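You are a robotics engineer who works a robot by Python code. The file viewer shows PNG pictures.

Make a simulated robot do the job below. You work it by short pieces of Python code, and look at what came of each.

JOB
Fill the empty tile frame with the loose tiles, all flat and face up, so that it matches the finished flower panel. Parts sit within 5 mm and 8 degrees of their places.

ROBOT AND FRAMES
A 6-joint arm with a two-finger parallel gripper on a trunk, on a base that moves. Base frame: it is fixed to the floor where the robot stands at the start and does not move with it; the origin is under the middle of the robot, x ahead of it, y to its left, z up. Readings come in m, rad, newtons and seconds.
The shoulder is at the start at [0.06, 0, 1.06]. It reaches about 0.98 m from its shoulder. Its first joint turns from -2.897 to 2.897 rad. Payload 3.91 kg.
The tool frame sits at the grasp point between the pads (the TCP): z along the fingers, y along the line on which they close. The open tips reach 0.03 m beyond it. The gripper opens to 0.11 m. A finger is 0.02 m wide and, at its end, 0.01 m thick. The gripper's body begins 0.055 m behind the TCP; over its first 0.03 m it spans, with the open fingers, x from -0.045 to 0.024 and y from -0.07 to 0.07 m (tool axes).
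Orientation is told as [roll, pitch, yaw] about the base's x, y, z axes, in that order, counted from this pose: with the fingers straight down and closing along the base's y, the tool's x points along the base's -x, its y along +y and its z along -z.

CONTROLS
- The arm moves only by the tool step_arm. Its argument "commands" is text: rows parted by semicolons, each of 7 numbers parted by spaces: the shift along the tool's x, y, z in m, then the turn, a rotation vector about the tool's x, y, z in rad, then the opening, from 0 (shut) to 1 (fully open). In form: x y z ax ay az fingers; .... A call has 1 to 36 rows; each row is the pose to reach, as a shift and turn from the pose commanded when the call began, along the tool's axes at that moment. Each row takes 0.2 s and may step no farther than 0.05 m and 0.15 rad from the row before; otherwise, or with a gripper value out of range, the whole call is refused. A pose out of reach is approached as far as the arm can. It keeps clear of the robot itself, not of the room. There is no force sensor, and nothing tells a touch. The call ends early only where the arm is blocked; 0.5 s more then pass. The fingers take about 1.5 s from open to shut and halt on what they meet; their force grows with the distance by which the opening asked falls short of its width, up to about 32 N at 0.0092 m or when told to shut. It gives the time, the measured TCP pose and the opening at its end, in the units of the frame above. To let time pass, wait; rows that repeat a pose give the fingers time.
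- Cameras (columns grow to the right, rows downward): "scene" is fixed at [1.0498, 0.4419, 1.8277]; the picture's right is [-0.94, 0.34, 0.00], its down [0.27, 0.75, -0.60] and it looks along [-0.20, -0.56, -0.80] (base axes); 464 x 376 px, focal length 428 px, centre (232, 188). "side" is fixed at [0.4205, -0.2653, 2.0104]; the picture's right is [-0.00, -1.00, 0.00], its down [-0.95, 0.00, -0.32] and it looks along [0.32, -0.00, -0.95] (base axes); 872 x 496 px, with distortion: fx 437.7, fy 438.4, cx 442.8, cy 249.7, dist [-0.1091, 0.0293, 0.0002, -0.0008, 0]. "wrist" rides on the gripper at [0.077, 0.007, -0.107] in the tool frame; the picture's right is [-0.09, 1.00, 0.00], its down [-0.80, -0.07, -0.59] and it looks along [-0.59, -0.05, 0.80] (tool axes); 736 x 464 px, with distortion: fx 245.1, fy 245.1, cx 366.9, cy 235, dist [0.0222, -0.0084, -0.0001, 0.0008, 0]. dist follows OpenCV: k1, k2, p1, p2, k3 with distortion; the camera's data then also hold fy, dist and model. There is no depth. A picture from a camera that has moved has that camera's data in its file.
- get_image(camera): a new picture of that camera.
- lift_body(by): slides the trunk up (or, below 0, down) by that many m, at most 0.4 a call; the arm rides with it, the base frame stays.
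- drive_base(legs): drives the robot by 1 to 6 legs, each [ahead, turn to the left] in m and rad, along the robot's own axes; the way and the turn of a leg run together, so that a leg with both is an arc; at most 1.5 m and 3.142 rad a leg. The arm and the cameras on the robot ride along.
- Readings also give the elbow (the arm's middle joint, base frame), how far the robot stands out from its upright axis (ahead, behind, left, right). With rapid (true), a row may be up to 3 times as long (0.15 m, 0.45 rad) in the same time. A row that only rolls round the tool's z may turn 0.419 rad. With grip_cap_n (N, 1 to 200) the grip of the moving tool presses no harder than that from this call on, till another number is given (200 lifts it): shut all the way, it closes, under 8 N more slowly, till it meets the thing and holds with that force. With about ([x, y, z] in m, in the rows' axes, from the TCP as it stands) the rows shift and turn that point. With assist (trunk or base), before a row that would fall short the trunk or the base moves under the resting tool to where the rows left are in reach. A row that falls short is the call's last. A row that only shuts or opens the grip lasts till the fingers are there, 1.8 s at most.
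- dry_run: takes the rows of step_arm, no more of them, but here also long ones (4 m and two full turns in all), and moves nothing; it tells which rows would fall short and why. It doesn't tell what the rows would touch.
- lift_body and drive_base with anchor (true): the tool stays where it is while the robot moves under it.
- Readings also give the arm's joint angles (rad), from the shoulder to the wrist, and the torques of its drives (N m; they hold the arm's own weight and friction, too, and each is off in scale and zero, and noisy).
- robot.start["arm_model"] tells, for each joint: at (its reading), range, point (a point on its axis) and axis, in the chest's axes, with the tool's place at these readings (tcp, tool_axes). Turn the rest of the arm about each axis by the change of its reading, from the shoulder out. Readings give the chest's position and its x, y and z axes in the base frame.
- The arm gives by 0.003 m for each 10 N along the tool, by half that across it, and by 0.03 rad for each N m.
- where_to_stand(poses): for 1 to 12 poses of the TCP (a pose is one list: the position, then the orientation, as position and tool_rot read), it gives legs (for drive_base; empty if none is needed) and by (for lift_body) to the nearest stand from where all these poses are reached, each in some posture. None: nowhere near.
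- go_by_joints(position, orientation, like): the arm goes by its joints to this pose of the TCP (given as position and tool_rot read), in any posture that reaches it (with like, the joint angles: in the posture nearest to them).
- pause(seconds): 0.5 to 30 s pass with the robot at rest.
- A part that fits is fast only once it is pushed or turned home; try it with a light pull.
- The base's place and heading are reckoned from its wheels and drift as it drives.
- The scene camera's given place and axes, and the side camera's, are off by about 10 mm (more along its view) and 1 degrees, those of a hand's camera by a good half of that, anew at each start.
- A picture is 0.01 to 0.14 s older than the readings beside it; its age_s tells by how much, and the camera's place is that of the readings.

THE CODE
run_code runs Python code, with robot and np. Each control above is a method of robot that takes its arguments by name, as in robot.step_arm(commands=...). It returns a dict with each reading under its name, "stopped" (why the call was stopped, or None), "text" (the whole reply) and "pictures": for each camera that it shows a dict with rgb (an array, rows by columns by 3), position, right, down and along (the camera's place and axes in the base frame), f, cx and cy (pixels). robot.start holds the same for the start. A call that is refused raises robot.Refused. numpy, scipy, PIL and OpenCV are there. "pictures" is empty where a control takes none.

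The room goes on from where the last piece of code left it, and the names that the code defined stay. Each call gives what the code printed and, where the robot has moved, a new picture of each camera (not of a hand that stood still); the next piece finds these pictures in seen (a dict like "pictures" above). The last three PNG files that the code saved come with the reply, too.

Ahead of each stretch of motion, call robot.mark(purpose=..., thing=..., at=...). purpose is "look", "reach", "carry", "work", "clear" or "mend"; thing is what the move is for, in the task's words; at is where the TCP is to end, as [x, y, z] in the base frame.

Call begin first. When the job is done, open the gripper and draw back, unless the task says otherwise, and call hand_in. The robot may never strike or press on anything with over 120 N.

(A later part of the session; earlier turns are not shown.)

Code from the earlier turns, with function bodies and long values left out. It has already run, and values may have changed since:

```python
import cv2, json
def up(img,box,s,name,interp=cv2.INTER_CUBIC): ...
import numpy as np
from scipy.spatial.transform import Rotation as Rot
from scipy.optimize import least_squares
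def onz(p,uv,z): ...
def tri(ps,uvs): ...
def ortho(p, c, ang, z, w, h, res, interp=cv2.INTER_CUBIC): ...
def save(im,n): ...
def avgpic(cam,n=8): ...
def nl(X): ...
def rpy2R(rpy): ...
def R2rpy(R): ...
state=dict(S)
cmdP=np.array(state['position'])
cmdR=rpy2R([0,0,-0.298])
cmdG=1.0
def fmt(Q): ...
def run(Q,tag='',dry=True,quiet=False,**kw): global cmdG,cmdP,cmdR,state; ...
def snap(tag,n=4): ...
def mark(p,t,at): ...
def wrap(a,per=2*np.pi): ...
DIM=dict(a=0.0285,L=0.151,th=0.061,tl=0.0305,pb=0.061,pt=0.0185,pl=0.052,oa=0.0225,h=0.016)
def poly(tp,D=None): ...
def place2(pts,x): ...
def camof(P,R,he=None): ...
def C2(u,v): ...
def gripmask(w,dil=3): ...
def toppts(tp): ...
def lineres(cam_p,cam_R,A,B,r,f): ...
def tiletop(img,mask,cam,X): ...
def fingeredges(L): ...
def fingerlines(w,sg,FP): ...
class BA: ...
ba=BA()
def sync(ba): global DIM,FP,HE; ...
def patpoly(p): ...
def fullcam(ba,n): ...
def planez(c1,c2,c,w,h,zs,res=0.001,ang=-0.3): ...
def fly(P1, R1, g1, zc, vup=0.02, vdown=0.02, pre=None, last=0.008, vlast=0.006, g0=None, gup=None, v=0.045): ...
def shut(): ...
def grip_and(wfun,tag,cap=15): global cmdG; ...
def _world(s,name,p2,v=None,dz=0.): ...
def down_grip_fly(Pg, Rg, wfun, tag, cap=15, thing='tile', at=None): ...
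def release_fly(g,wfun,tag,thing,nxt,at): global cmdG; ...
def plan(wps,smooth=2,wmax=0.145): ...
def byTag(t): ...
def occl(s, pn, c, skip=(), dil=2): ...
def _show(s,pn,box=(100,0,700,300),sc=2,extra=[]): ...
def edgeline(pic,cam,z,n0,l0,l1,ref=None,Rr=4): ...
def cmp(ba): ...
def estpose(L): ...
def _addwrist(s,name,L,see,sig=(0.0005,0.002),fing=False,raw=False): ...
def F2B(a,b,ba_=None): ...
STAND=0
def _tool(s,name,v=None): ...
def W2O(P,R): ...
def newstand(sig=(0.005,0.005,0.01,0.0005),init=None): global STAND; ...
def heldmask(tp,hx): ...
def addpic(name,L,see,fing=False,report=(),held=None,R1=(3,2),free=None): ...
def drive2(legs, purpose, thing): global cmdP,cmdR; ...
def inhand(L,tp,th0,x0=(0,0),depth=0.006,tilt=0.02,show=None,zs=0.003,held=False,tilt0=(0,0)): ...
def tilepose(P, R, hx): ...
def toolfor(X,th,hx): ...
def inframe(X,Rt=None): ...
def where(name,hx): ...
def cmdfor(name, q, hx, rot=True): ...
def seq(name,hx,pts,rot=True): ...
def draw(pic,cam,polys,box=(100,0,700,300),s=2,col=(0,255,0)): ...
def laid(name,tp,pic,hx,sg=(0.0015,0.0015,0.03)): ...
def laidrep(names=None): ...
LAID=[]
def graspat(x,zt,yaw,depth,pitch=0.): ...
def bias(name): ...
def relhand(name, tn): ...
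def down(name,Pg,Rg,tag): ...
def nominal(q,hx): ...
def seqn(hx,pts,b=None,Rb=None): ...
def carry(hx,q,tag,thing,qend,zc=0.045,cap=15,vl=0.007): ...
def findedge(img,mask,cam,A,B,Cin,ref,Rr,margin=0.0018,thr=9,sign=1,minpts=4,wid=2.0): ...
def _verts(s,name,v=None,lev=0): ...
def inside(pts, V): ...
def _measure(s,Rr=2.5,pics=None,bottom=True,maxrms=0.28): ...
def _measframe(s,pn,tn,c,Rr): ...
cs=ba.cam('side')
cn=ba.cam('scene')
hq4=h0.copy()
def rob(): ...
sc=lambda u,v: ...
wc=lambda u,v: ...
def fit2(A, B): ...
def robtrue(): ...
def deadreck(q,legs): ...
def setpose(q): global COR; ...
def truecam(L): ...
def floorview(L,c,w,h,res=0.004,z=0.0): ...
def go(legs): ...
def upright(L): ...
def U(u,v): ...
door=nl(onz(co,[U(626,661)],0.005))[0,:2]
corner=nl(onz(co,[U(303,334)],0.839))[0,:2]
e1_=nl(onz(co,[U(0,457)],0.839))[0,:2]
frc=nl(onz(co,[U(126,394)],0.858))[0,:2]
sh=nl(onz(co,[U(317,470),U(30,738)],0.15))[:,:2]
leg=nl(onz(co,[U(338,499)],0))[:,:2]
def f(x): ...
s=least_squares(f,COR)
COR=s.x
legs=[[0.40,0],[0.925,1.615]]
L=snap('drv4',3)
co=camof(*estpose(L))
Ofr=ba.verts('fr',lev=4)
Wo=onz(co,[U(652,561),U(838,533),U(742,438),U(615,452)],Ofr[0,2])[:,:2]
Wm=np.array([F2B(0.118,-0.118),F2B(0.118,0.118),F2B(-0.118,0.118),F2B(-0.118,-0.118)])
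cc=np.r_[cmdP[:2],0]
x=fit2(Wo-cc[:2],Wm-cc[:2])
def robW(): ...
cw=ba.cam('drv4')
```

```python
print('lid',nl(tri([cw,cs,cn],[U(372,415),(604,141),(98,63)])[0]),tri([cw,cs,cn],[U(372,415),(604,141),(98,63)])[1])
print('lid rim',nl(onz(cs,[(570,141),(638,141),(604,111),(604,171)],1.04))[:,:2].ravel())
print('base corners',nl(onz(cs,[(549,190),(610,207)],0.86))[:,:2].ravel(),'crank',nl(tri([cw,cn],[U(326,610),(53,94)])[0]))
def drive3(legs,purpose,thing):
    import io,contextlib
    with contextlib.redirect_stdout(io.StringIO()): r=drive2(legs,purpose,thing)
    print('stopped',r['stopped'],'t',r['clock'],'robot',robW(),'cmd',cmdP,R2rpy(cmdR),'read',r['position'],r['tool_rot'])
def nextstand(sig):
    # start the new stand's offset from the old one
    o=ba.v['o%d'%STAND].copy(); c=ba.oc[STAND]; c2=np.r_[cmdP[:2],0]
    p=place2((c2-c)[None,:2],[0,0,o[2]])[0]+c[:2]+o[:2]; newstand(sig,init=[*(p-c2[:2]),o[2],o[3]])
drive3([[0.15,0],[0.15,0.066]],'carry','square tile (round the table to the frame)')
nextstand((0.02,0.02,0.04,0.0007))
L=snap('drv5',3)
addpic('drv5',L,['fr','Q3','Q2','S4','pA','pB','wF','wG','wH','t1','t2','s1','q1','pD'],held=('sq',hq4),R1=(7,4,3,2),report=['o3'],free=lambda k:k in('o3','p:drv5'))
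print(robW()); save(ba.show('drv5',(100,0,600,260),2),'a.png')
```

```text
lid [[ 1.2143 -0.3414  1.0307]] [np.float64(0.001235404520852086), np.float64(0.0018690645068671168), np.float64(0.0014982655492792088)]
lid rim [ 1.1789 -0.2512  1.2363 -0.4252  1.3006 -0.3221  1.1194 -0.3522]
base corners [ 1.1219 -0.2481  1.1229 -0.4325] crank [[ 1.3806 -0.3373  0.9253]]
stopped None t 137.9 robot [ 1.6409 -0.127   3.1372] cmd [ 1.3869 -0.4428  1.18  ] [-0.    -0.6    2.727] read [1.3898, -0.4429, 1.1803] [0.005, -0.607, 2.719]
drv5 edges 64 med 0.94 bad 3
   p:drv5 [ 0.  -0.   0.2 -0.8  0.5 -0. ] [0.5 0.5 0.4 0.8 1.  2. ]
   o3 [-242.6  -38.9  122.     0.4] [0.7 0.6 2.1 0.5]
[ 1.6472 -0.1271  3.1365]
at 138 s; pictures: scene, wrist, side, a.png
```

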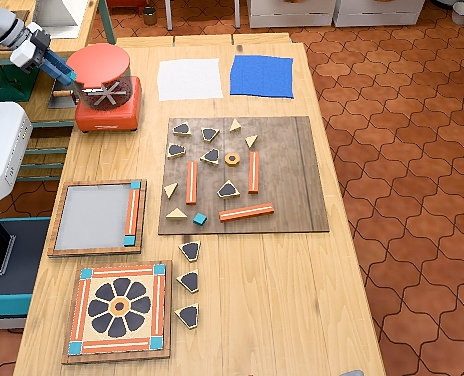

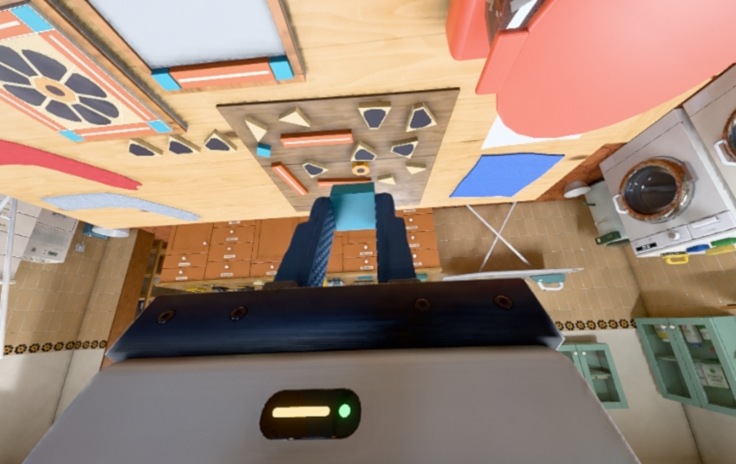

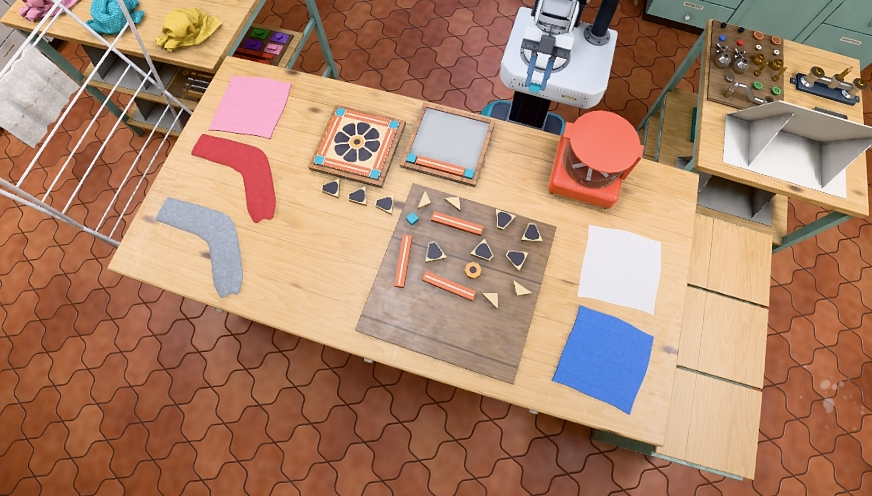

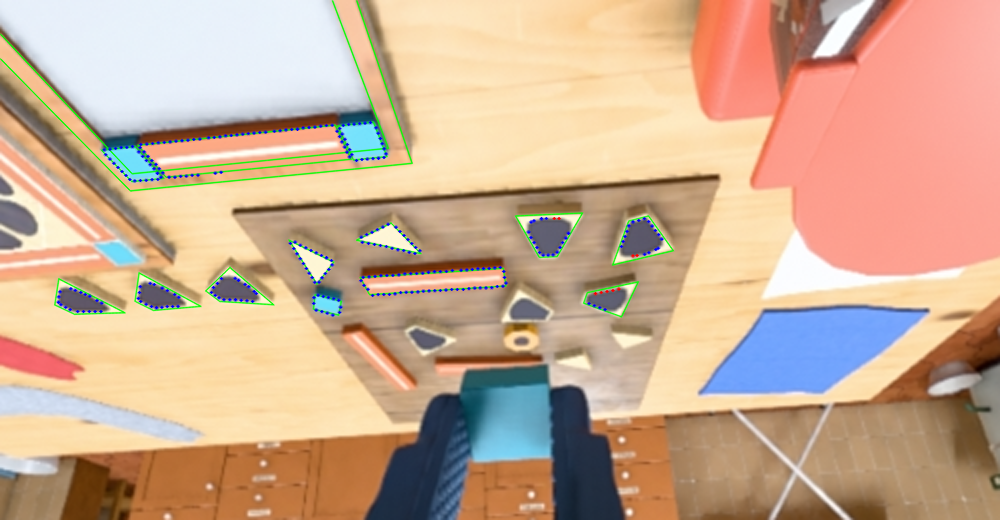

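```python
ba0=ba; sync(ba0)
# fresh adjustment for the far side, with the calibration so far as its prior
ba=BA(); ba.oc=dict(ba0.oc)
for k,sg in dict(he=[0.0003,0.0002,0.0004,0.0007,0.0007,0.0008],dim=0.00008,fp=0.0002,pat=0.00008,line=0.00005,fd=[0.00015,0.00015,0.0001,1],zb=0.0005,z2=0.0006,zf=0.0005).items(): ba.add(k,ba0.v[k],None,sg)
ba.add('o3',ba0.v['o3'],None,[0.002,0.002,0.005,0.0007])
BOARD=['t1','t2','t3','t4','pA','pB','pC','pD','pE','q1','s1','s2','s3','wO','wF','wG','wH']
ba.addtile('fr','frame',ba0.v['t:fr'],'zf',[0.0005,0.0005,0.002])
for k in BOARD: ba.addtile(k,ba0.inst[k]['type'],ba0.v['t:'+k],ba0.inst[k]['zk'],[0.001,0.001,0.02])
for k in LAID: ba.addtile(k,ba0.inst[k]['type'],ba0.v['t:'+k],'zf',[0.0007,0.0007,0.01])
SB=np.zeros(3)
c=ba.v['fd'][0]-DIM['a']/2
P1,R1=nominal((c-0.002,-c+0.002,0.012,np.pi),hq4)
mark('carry','square tile',nominal((c,-c,0,np.pi),hq4)[0])
run(plan([(P1+[0,0,0.06],R1,0,0.04),(P1+[0,0,0.012],R1,0,0.02),(P1,R1,0,0.007)]),'hovQ4')
L=snap('hovQ4'); h2,_=inhand(L,'sq',0,x0=hq4[:2],depth=hq4[3],zs=0.0004,held=True,tilt=0.01,tilt0=hq4[4:])
addpic('hovQ4',L,['fr']+LAID,held=('sq',h2),R1=(4,2.5,2),report=['o3','zf','fd','t:fr']); where('hovQ4',h2); print(bias('hovQ4')[0])
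save(ba.show('hovQ4',(0,60,600,320),2),'a.png')
```

```text
hovQ4 rows 13 t 140.8 pos [ 1.48   -0.3526  0.9026] err mm [ 1.9 -0.1 -0.4] rot err [-0.002  0.008 -0.004] w 0.0257 stopped None
   joints [0.384, 0.281, 0.0, 2.459, 0.023, 0.394, -0.414] trunk [-0.485, 0.125]
inhand sq xy mm [-0.94 -0.  ] th 0.15 depth 5.88 tilt [-0.  -0.2] sd [0.22 0.3  0.36] edges 3 res 0.31
hovQ4 edges 23 med 0.44 bad 4
   p:hovQ4 [ 0.  -0.  -0.3 -1.6  1.3  0.2] [0.5 0.5 0.5 1.6 1.5 1.9]
   o3 [-242.   -39.   122.8   -0.1] [0.8 0.7 2.6 0.6]
   zf [867.6] [0.5]
   fd [103.9 117.9   4.9   0. ] [   0.1    0.1    0.1 1000. ]
   t:fr [1164.8 -270.8 -292.2] [0.5 0.5 1.9]
  tile in frame mm [ 90.41 -87.59  10.89] deg 179.97 lean [0.82 0.13]
[ 0.0012  0.0006 -0.0003]
at 141 s; pictures: scene, wrist, side, a.png
```

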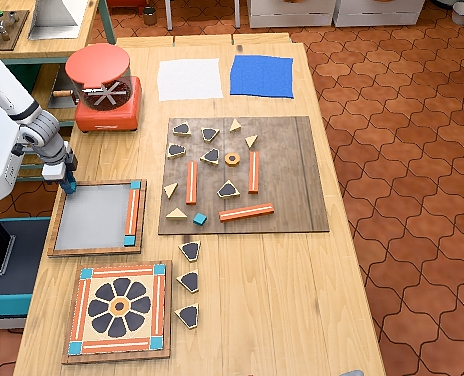

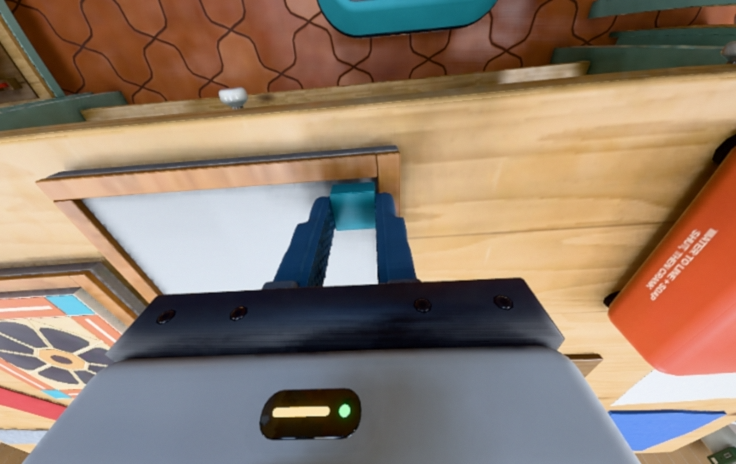

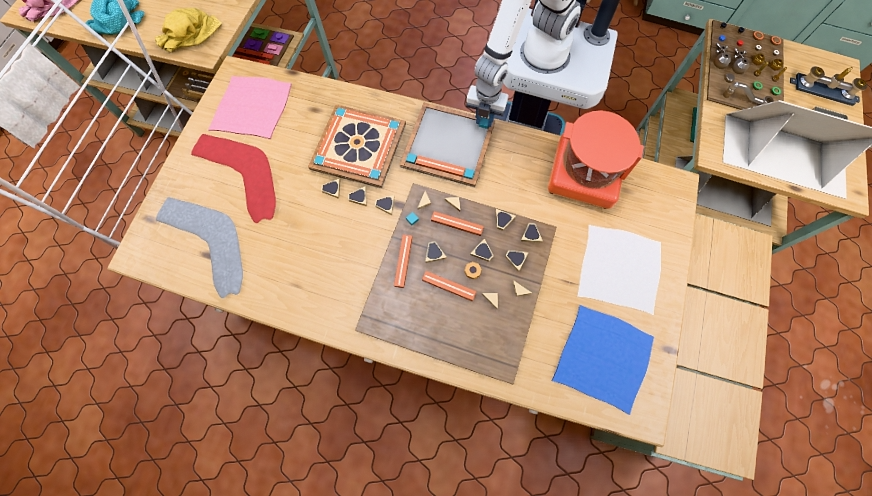

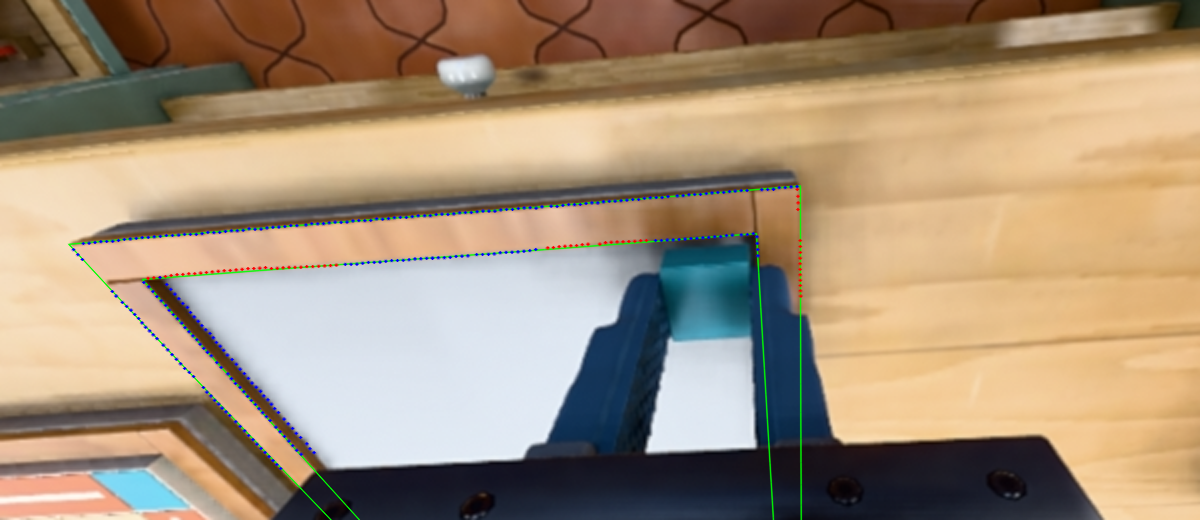

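```python
cw=ba.cam('hovQ4')
for z in(0.15,0.17): print('shelf',nl(onz(cw,[(300,60+58/2),(450,60+31/2),(120,60+91/2)],z))[:,:2].ravel(),'base',nl(onz(cw,[(360,37),(455,30)],z))[:,:2].ravel())
def seat(pic,hx,tp,entry,home,tag,dzin=0.0006,dzhome=0.0003,dztop=0.008,thr=0.0005,see=None,rot=True,zs=0.0004,over=0.0002):
    # down at the entry place, picture, then slide home
    run(plan(seq(pic,hx,[((entry[0],entry[1],dztop,entry[2]),0.005),((entry[0],entry[1],dzin,entry[2]),0.004)],rot=rot)),'seat'+tag,quiet=True)
    L=snap('seat'+tag,3); addpic('seat'+tag,L,see or (['fr']+LAID),held=(tp,hx),R1=(2.5,2)); q=where('seat'+tag,hx)
    return q
def home(pic,hx,tp,q,tag,see=None,rot=False):
    run(plan(seq(pic,hx,[(q,0.002)],rot=rot),smooth=1),'home'+tag,quiet=True)
    L=snap('home'+tag,3); addpic('home'+tag,L,see or (['fr']+LAID),held=(tp,hx),R1=(2.5,2)); return where('home'+tag,hx)
hq=h2.copy(); hq[2]=0; hq[4:]=0
c=0.0905
seat('hovQ4',hq,'sq',(c-0.0017,-c+0.002,np.pi),None,'Q4',dzin=0.0008)
home('seatQ4',hq,'sq',(c+0.0002,-c-0.0002,0.0003,np.pi),'Q4')
save(ba.show('homeQ4',(250,130,500,300),4),'a.png')
```

```text
shelf [ 1.2846  0.1913  1.2841 -0.2536  1.2809  0.7594] base [ 1.3911  0.0002  1.3855 -0.2535]
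shelf [ 1.2864  0.1864  1.286  -0.2481  1.2827  0.7412] base [ 1.3904 -0.0002  1.385  -0.248 ]
seatQ4 rows 5 t 142.1 pos [ 1.4771 -0.3532  0.8934] err mm [ 1.1 -0.4  0.5] rot err [-0.002  0.007 -0.008] w 0.0257 stopped None
seatQ4 edges 19 med 0.45 bad 2
   p:seatQ4 [-0.1 -0.  -0.  -1.2  2.  -0.4] [0.4 0.4 0.4 1.5 1.4 1.5]
  tile in frame mm [ 88.32 -89.48   1.11] deg 179.8 lean [-0.   -0.08]
homeQ4 rows 3 t 142.8 pos [ 1.4794 -0.355   0.8918] err mm [ 1.7 -0.2 -0.3] rot err [-0.001  0.008 -0.008] w 0.0257 stopped None
homeQ4 edges 21 med 0.67 bad 3
   p:homeQ4 [-1.   0.3  0.5 -0.3  1.1  0.7] [0.3 0.4 0.4 1.5 1.4 1.3]
  tile in frame mm [ 89.87 -89.63   0.6 ] deg 179.8 lean [ 0.04 -0.14]
at 143 s; pictures: scene, wrist, side, a.png
```

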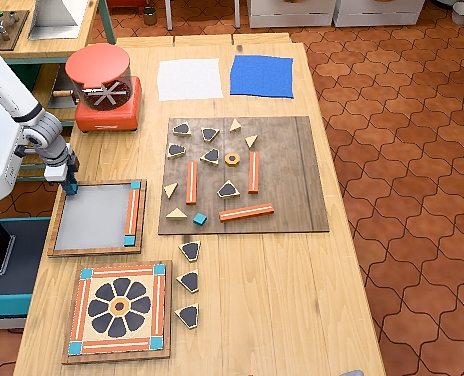

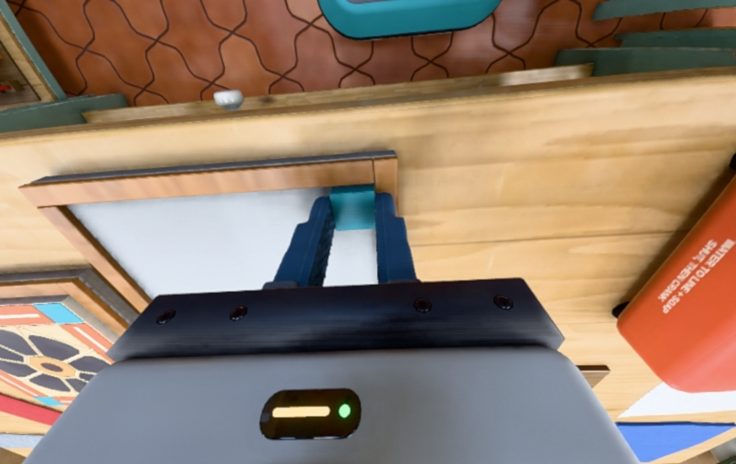

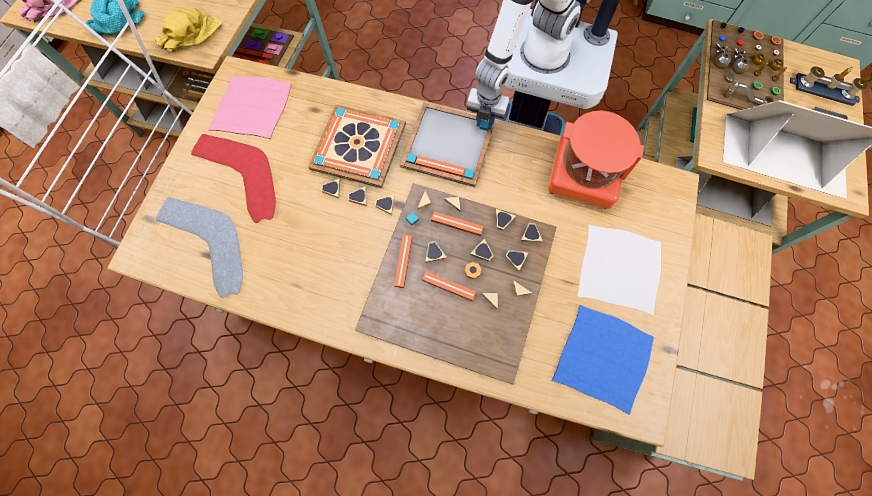

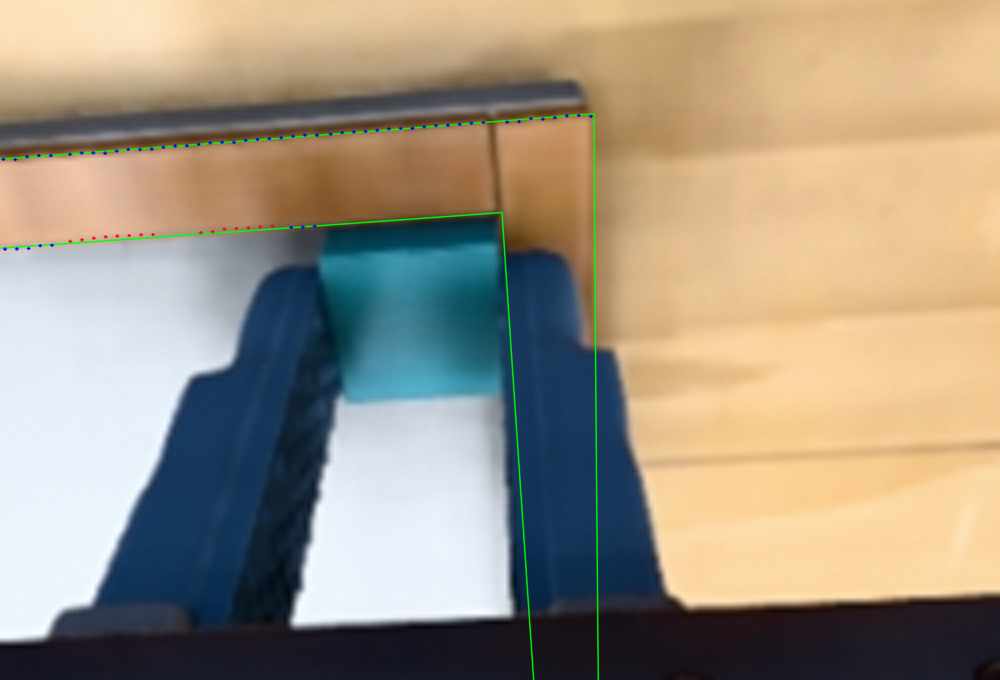

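```python
laid('Q4','sq','homeQ4',hq)
def segdist(P,Q):
    # least distance between two convex polygons (negative: overlap depth)
    best=-1e9
    for A,B in((P,Q),(Q,P)):
        E=np.roll(A,-1,0)-A; N=np.c_[E[:,1],-E[:,0]]; N/=np.linalg.norm(N,axis=1,keepdims=True)
        if np.mean(np.sum((A-A.mean(0))*N,1))<0: N=-N
        best=max(best,np.max(np.min(B@N.T,0)-np.sum(A*N,1)))
    return best
def tpoly(k): return place2(poly(ba.inst[k]['type']),ba.v['t:'+k])
def fingclear(k,yaw,w):
    x=ba.v['t:'+k]; out=[]
    for sg in(-1,1):
        F=place2(np.array([[0.01,sg*w/2],[0.01,sg*(w/2+0.011)],[-0.01,sg*(w/2+0.011)],[-0.01,sg*w/2]]),[x[0],x[1],yaw])
        out.append(min((round(segdist(F,tpoly(o))*1000,1),o) for o in BOARD if o!=k))
    return out
def near(k,n=7):
    x=ba.v['t:'+k][:2]; return sorted(BOARD,key=lambda o:np.linalg.norm(ba.v['t:'+o][:2]-x))[:n]
def gripyaw(k,pref):
    x=ba.v['t:'+k]; tp=ba.inst[k]['type']; per=dict(sq=np.pi/2,oct=np.pi/4).get(tp,np.pi)
    return wrap(x[2]-np.pi/2-pref,per)+pref
WID=dict(sq=0.0265,str=0.0265,tri=0.0295,pet=0.0515,oct=0.0425); NAME=dict(sq='square tile',str='strip tile',tri='triangle tile',pet='petal tile',oct='centre tile')
def totile(k,yaw,depth,gopen,prev,lastpic=None,zc=0.94,extra=0.015):
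    # let go of the tile just laid, and fly to above tile k
    tp=ba.inst[k]['type']; g=(WID[tp]+extra)/0.11; print('finger room',fingclear(k,yaw,g*0.11))
    Pg,Rg=graspat(ba.v['t:'+k],ba.v[ba.inst[k]['zk']][0],yaw,depth)
    if abs(g-gopen)<0.03: g=gopen
    def wf():
        P0=cmdP.copy(); P1=Pg+[0,0,0.022]-SB; d=np.linalg.norm(P1[:2]-P0[:2]); u=(P1[:2]-P0[:2])/d; kk=min(0.03,d/4); rv=Rot.from_matrix(Rg@cmdR.T).as_rotvec()
        Ri=lambda f:Rot.from_rotvec(rv*f).as_matrix()@cmdR
        return [(P0+[0,0,0.018],cmdR,gopen,0.014),([*(P0[:2]+u*kk),zc],Ri(0.5*kk/d),g,0.035),([*(P1[:2]-u*kk),zc],Ri(1-0.5*kk/d),g,0.044),(P1+[0,0,0.008],Rg,g,0.022),(P1,Rg,g,0.009)]
    Lo=release_fly(gopen,wf,'hover'+k,prev,NAME[tp],Pg)
    L=snap('hover'+k,3)
    return Lo,L
def grab(k,yaw,depth):
    # down around tile k; gives its pose in the hand once the fingers have centred it
    tp=ba.inst[k]['type']; Pg,Rg=graspat(ba.v['t:'+k],ba.v[ba.inst[k]['zk']][0],yaw,depth)
    Lg=down('hover'+k,Pg,Rg,'down'+k); addpic('down'+k,Lg,near(k),R1=(2.5,2))
    h=relhand('down'+k,k); per=dict(sq=np.pi/2,oct=np.pi/4).get(tp,np.pi)
    if tp in('sq','oct','str'): h[2]=wrap(h[2]-np.pi/2,per)+np.pi/2
    print('  before closing mm',np.round(h[[0,1,3]]*1000,2),'deg',np.round(np.degrees(h[[2,4,5]]),2))
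    h[1]=0; h[2]=np.round(h[2]/(np.pi/2))*np.pi/2; h[4]=0; BOARD.remove(k)
    return h
HD=2.843
yaw=gripyaw('q1',HD-0.35); print(np.degrees(yaw))
Lo,L=totile('q1',yaw,0.0065,0.30,'square tile')
addpic('openQ4',Lo,['fr']+LAID,R1=(2.5,2)); addpic('hoverq1',L,near('q1')+['fr']+LAID,fing=True,report=['o3','he']); laidrep(); print(bias('hoverq1')[0])
save(ba.show('hoverq1',(0,0,736,320),2),'a.png')
```

```text
132.23854882902634
finger room [(np.float64(21.6), 't1'), (np.float64(25.5), 's2')]
open rows 1 t 143.4 pos [ 1.479  -0.355   0.8923] err mm [ 1.3 -0.2  0.2] rot err [-0.001  0.008 -0.008] w 0.0329 stopped None
hoverq1 rows 15 t 146.8 pos [ 1.2005 -0.1015  0.9106] err mm [5.2 0.3 3.6] rot err [ 0.001  0.011 -0.007] w 0.0415 stopped None
   joints [0.342, 0.986, 0.0, 1.051, 0.01, 1.096, 0.19] trunk [-0.485, 0.125]
openQ4 edges 23 med 0.37 bad 1
   p:openQ4 [ 0.1  0.1 -0.1 -0.8  0.7 -0.4] [0.3 0.4 0.4 1.4 1.4 1.2]
hoverq1 edges 39 med 0.41 bad 0
   p:hoverq1 [-0.3  0.   0.2  0.6  1.6  0.1] [0.4 0.4 0.4 1.7 1.5 1.7]
   o3 [-242.7  -38.9  123.3    0.1] [0.6 0.5 1.6 0.4]
   he [ 0.3  8.4  1.2  7.4  5.  -8.2] [0.2 0.2 0.3 0.6 0.6 0.7]
   Q3 [-90.46 -89.78] 0.14
   Q2 [-90.28  88.98] -0.1
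   S4 [-89.65  -0.97] 179.92
   Q4 [ 89.92 -89.58] 179.61
[0.0044 0.0005 0.0028]
at 147 s; pictures: scene, wrist, side, a.png
```

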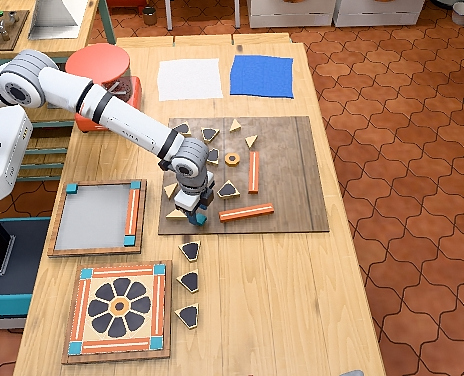

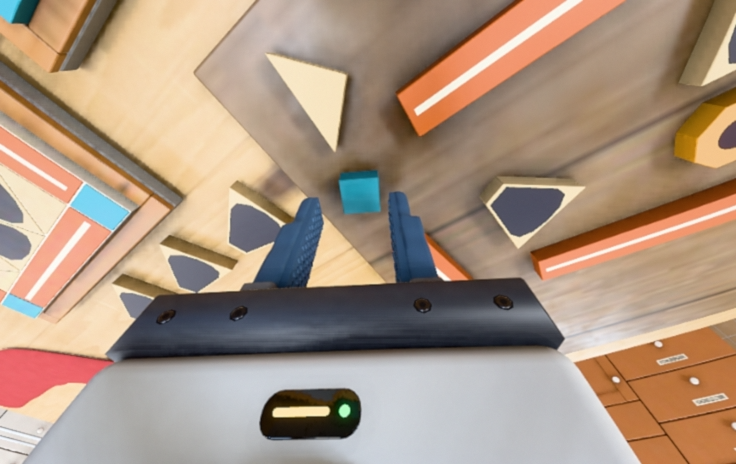

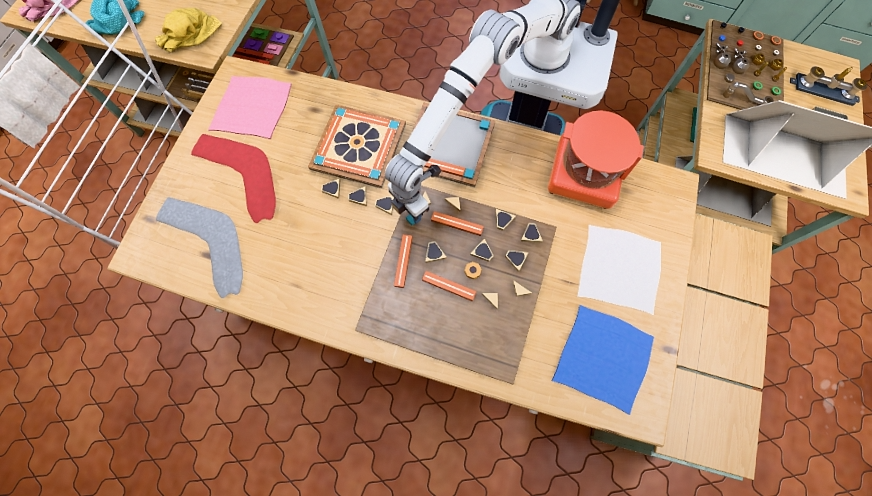

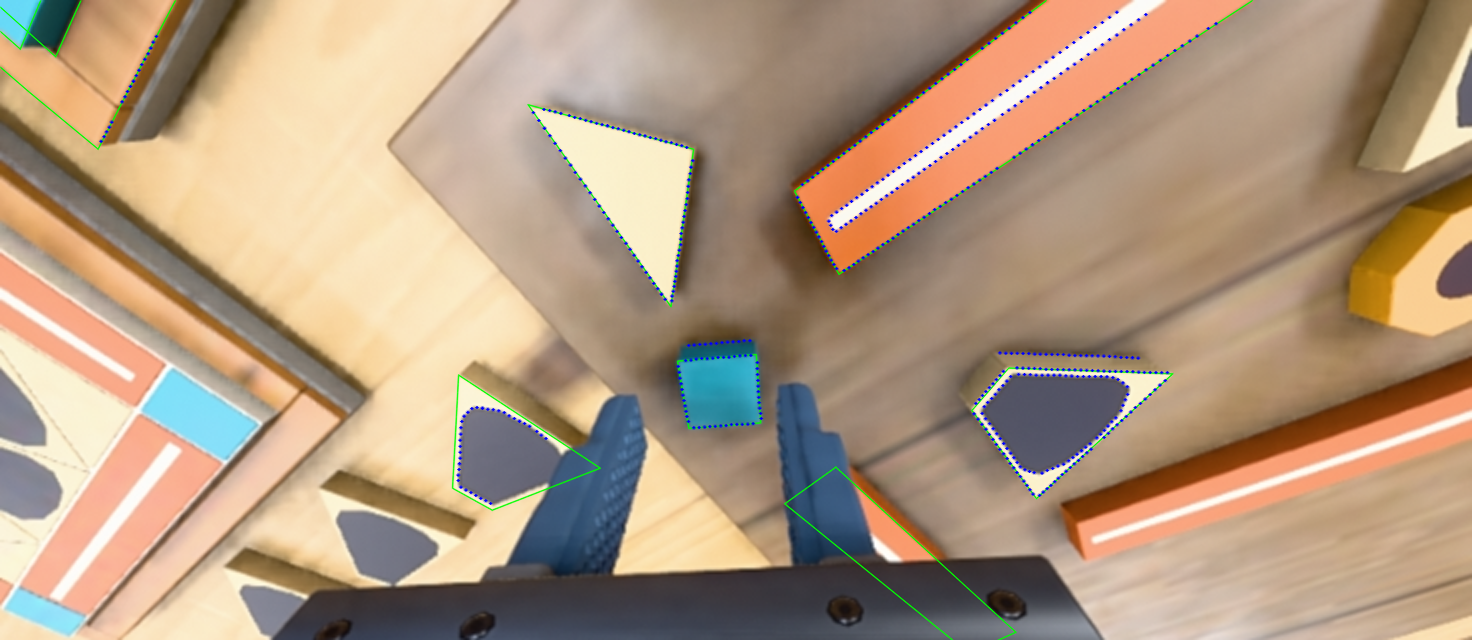

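```python
cmdR=Rot.from_rotvec([-0.001,0.0084,-0.007]).as_matrix()@cmdR; cmdP=cmdP+[0.0033,0.0014,0.0023]
Lh=ba.pics['hoverq1']['L']; Lh['cP']=cmdP.copy(); Lh['cR']=cmdR.copy()
def run(Q,tag='',dry=True,quiet=False,**kw):
    global cmdP,cmdR,cmdG,state
    Q=np.array(Q); Q[:,6]=np.clip(Q[:,6],0,1)
    if dry:
        d=robot.dry_run(commands=fmt(Q))
        if 'every row is in reach' not in d['text']: print('DRY:',d['text']); raise RuntimeError('not in reach')
    r=robot.step_arm(commands=fmt(Q),**kw); state=r
    q=Q[-1]; cmdP=cmdP+cmdR@q[:3]; cmdR=cmdR@Rot.from_rotvec(q[3:6]).as_matrix(); cmdG=q[6]
    e=np.array(r['position'])-cmdP; er=Rot.from_matrix(rpy2R(r['tool_rot'])@cmdR.T).as_rotvec()
    if tag!='open': print(tag,'rows',len(Q),'t',r['clock'],'err mm',np.round(e*1000,1),'mrad',np.round(er*1000),'w',r['width'],'stopped',r['stopped'],'' if quiet else (r['joint angles'],r['trunk travel left (down, up)']))
    if r['stopped']: print(r['text']); raise RuntimeError('stopped')
    cmdP=cmdP+0.12*e; cmdR=Rot.from_rotvec(0.1*er).as_matrix()@cmdR
    return r
yaw=gripyaw('q1',HD-0.35)
hq=grab('q1',yaw,0.0065)
th=np.pi+hq[2]
L=carry(hq,(c-0.002,c-0.002,0.011,th),'hovQ1','square tile',(c,c,0,th))
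h2,_=inhand(L,'sq',hq[2],x0=hq[:2],depth=hq[3],zs=0.0004,held=True,tilt=0.01,tilt0=hq[4:])
addpic('hovQ1',L,['fr']+LAID,held=('sq',h2),R1=(3,2),report=['zf','fd','t:fr']); where('hovQ1',h2); print(bias('hovQ1')[0]); laidrep()
save(ba.show('hovQ1',(136,60,736,320),2),'a.png')
```

```text
downq1 rows 4 t 147.9 err mm [ 0.3 -0.6  0.7] mrad [ 2.  1. -1.] w 0.0415 stopped None 
downq1 edges 43 med 0.45 bad 0
   p:downq1 [-0.  -0.2 -0.3  1.4 -0.9 -0. ] [0.3 0.3 0.3 1.4 1.2 1.3]
  before closing mm [ 0.46 -0.73  7.92] deg [89.85  0.14  0.14]
hovQ1 rows 17 t 152.8 err mm [ 1.1 -0.8  0.3] mrad [ 5. -5.  4.] w 0.0 stopped None ([0.768, 0.442, 0.0, 2.168, -0.005, 0.529, -0.777], [-0.485, 0.125])
numpy/_core/fromnumeric.py:3860: RuntimeWarning: Mean of empty slice.
  return _methods._mean(a, axis=axis, dtype=dtype,
numpy/_core/_methods.py:144: RuntimeWarning: invalid value encountered in scalar divide
  ret = ret.dtype.type(ret / rcount)
inhand sq xy mm [0.46 0.  ] th 90.0 depth 7.92 tilt [0.  0.1] sd [4.  0.3 0.4] edges 0 res nan
hovQ1 edges 27 med 0.49 bad 2
   p:hovQ1 [-0.3 -0.2 -0.2  1.   1.5  1. ] [0.3 0.3 0.3 1.5 1.1 1. ]
   zf [867.7] [0.4]
   fd [103.9 117.8   5.    0. ] [   0.1    0.1    0.  1000. ]
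   t:fr [1164.7 -270.8 -292. ] [0.4 0.4 1.5]
  tile in frame mm [89.36 87.77 10.31] deg -89.75 lean [-0.12 -0.34]
[ 0.0004 -0.0008 -0.0007]
   Q3 [-90.49 -89.9 ] 0.15
   Q2 [-90.34  88.87] -0.09
   S4 [-89.69  -1.08] 179.92
   Q4 [ 90.07 -90.13] 179.77
at 153 s; pictures: scene, wrist, side, a.png
```

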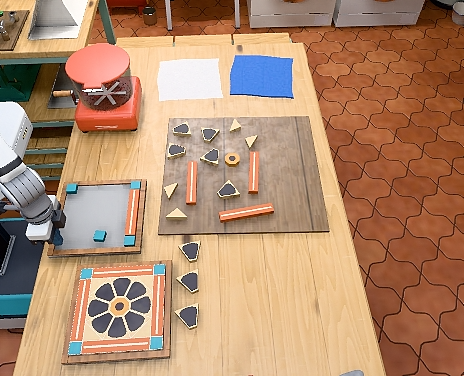

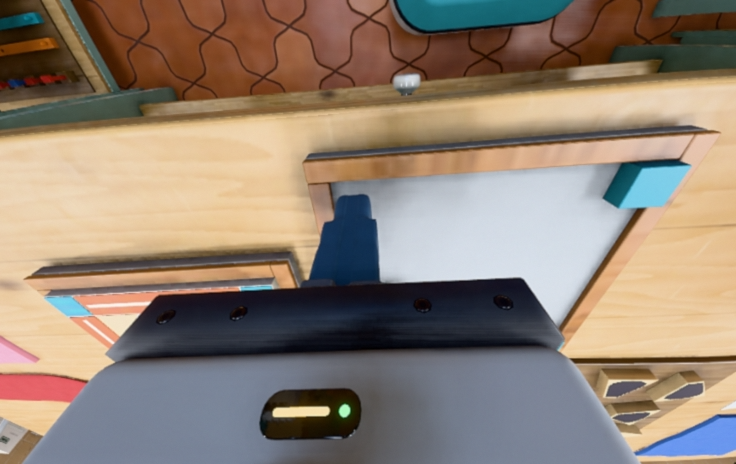

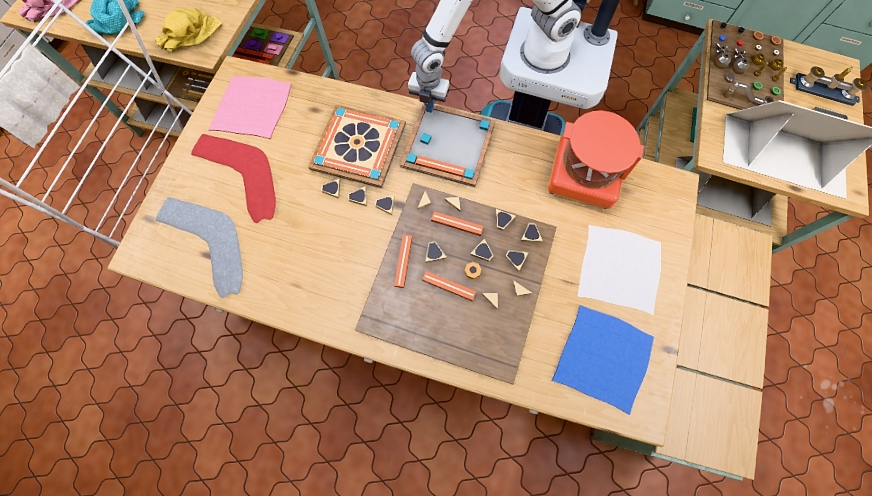

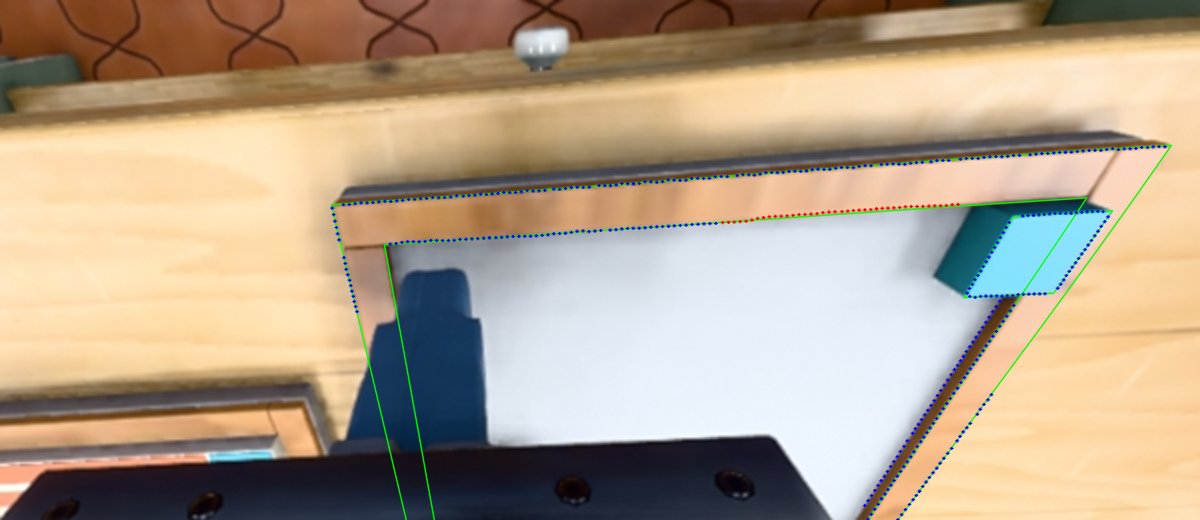

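```python
ba.pics['hovQ1']['held']=None
sd=avgpic('side',4); sn=avgpic('scene',4)
cs=dict(ba0.cam('side'),rgb=sd['rgb']); cn=dict(ba0.cam('scene'),rgb=sn['rgb']); f=ba.v['t:fr']
i1=ortho(cs,f[:2],f[2],0.8675,0.26,0.26,0.0004);i2=ortho(cn,f[:2],f[2],0.8675,0.26,0.26,0.0004); save(np.hstack([i1,i2]),'a.png')
ims=[cv2.resize(byTag(t)['pic']['rgb'][175:240,320:385],None,fx=7,fy=7,interpolation=cv2.INTER_CUBIC) for t in('drv2','drv1','downq1')]
save(np.hstack(ims),'b.png')
up(L['pic']['rgb'],(595,150,700,220),8,'c.png')
```

```text
at 153 s; pictures: a.png, b.png, c.png
```

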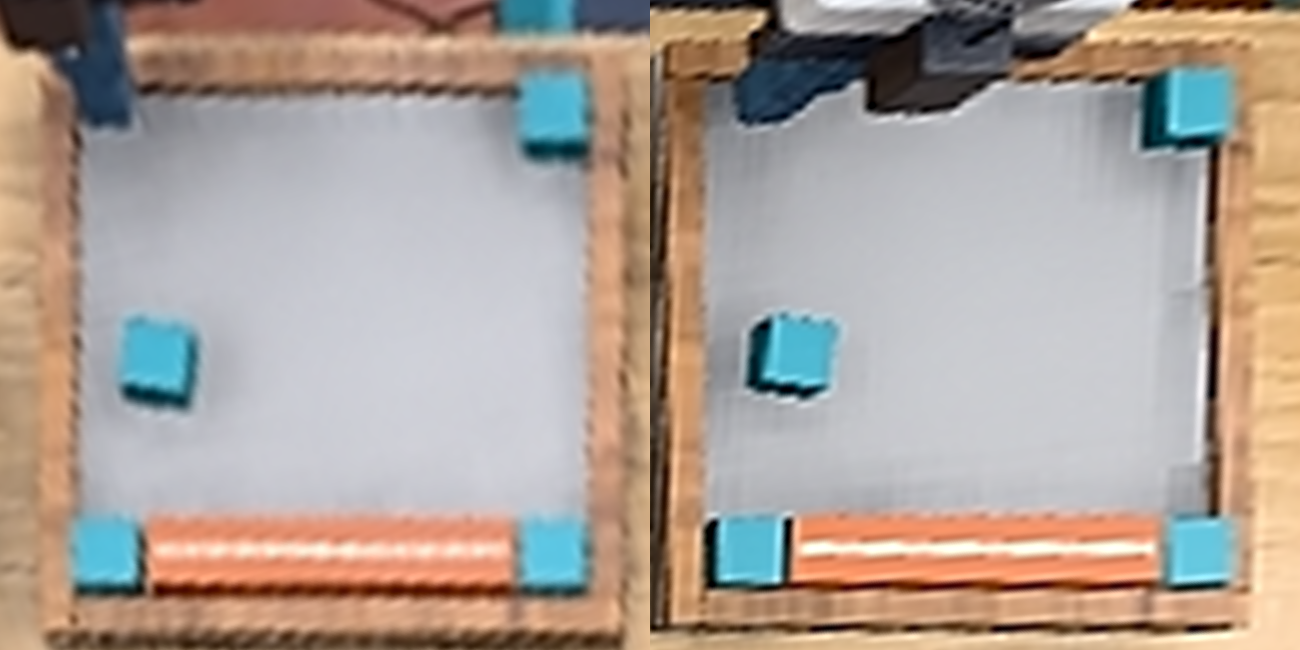

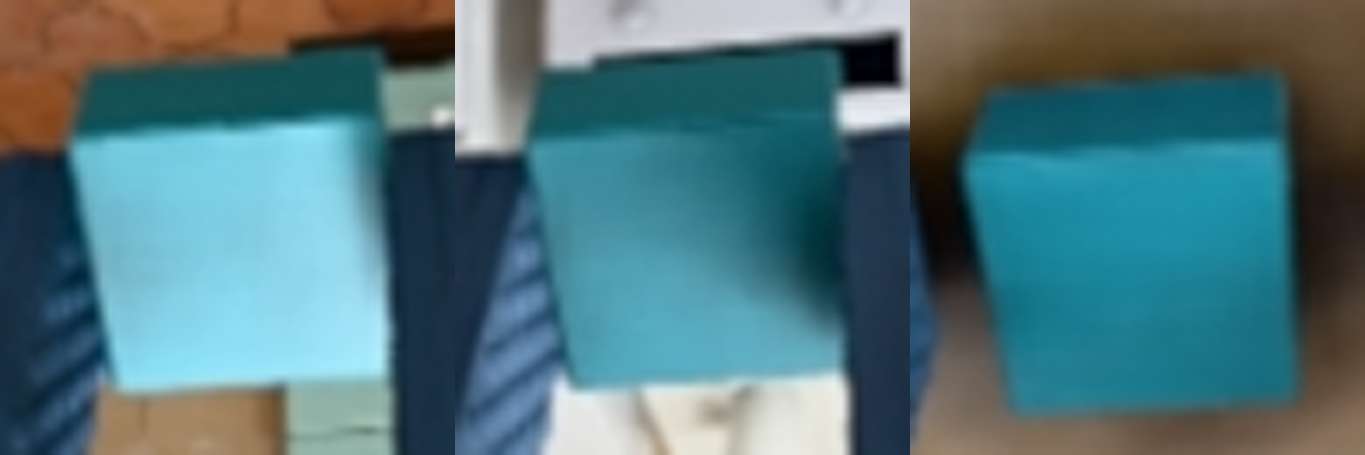

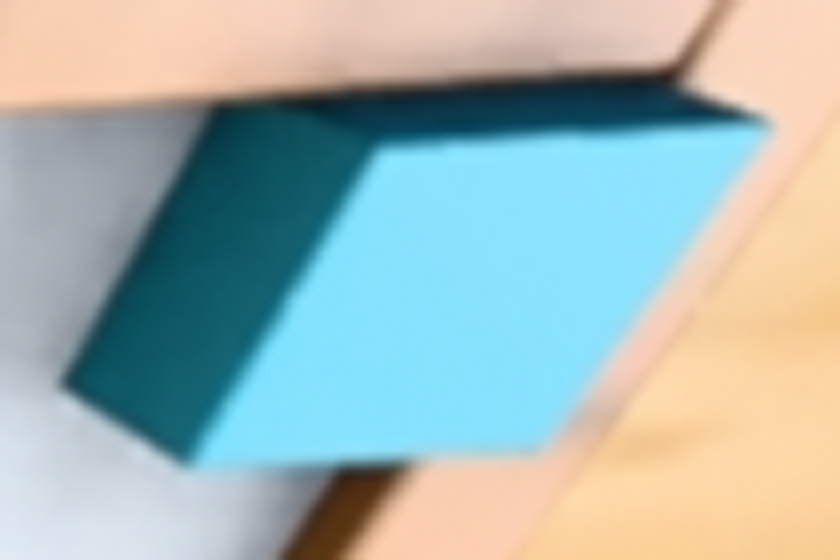

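```python
ba.addtile('q1b','sq',[*F2B(-0.0125,0.0675),f[2]-0.18],'zf',[0.003,0.003,0.1]); BOARD.append('q1b')
yaw=gripyaw('q1b',HD); Pg,Rg=graspat(ba.v['t:q1b'],ba.v['zf'][0],yaw,0.0065)
mark('mend','square tile that fell',Pg)
P1=Pg+[0,0,0.022]
run(plan([(np.r_[cmdP[:2]*0.8+P1[:2]*0.2,P1[2]+0.002],cmdR,0.38,0.02),(P1,Rg,0.38,0.025)],smooth=3),'hoverq1b')
L=snap('hoverq1b',3); addpic('hoverq1b',L,['fr','q1b']+LAID,R1=(4,2.5,2),report=['t:q1b']); laidrep(['q1b'])
save(ba.show('hoverq1b',(136,0,736,300),2),'a.png')
```

```text
hoverq1b rows 8 t 154.9 err mm [ 0.2  0.8 -0.6] mrad [ 4. -1.  7.] w 0.0421 stopped None ([0.592, 0.531, 0.0, 1.948, -0.007, 0.661, -0.422], [-0.485, 0.125])
hoverq1b edges 46 med 0.31 bad 3
   p:hoverq1b [-0.3  0.1 -0.5 -0.7  0.3  0.4] [0.4 0.3 0.3 1.4 0.9 0.9]
   t:q1b [1174.3 -201.7 -424.8] [ 0.4  0.3 10.5]
   q1b [-10.53  69.03] -7.62
at 155 s; pictures: scene, wrist, side, a.png
```

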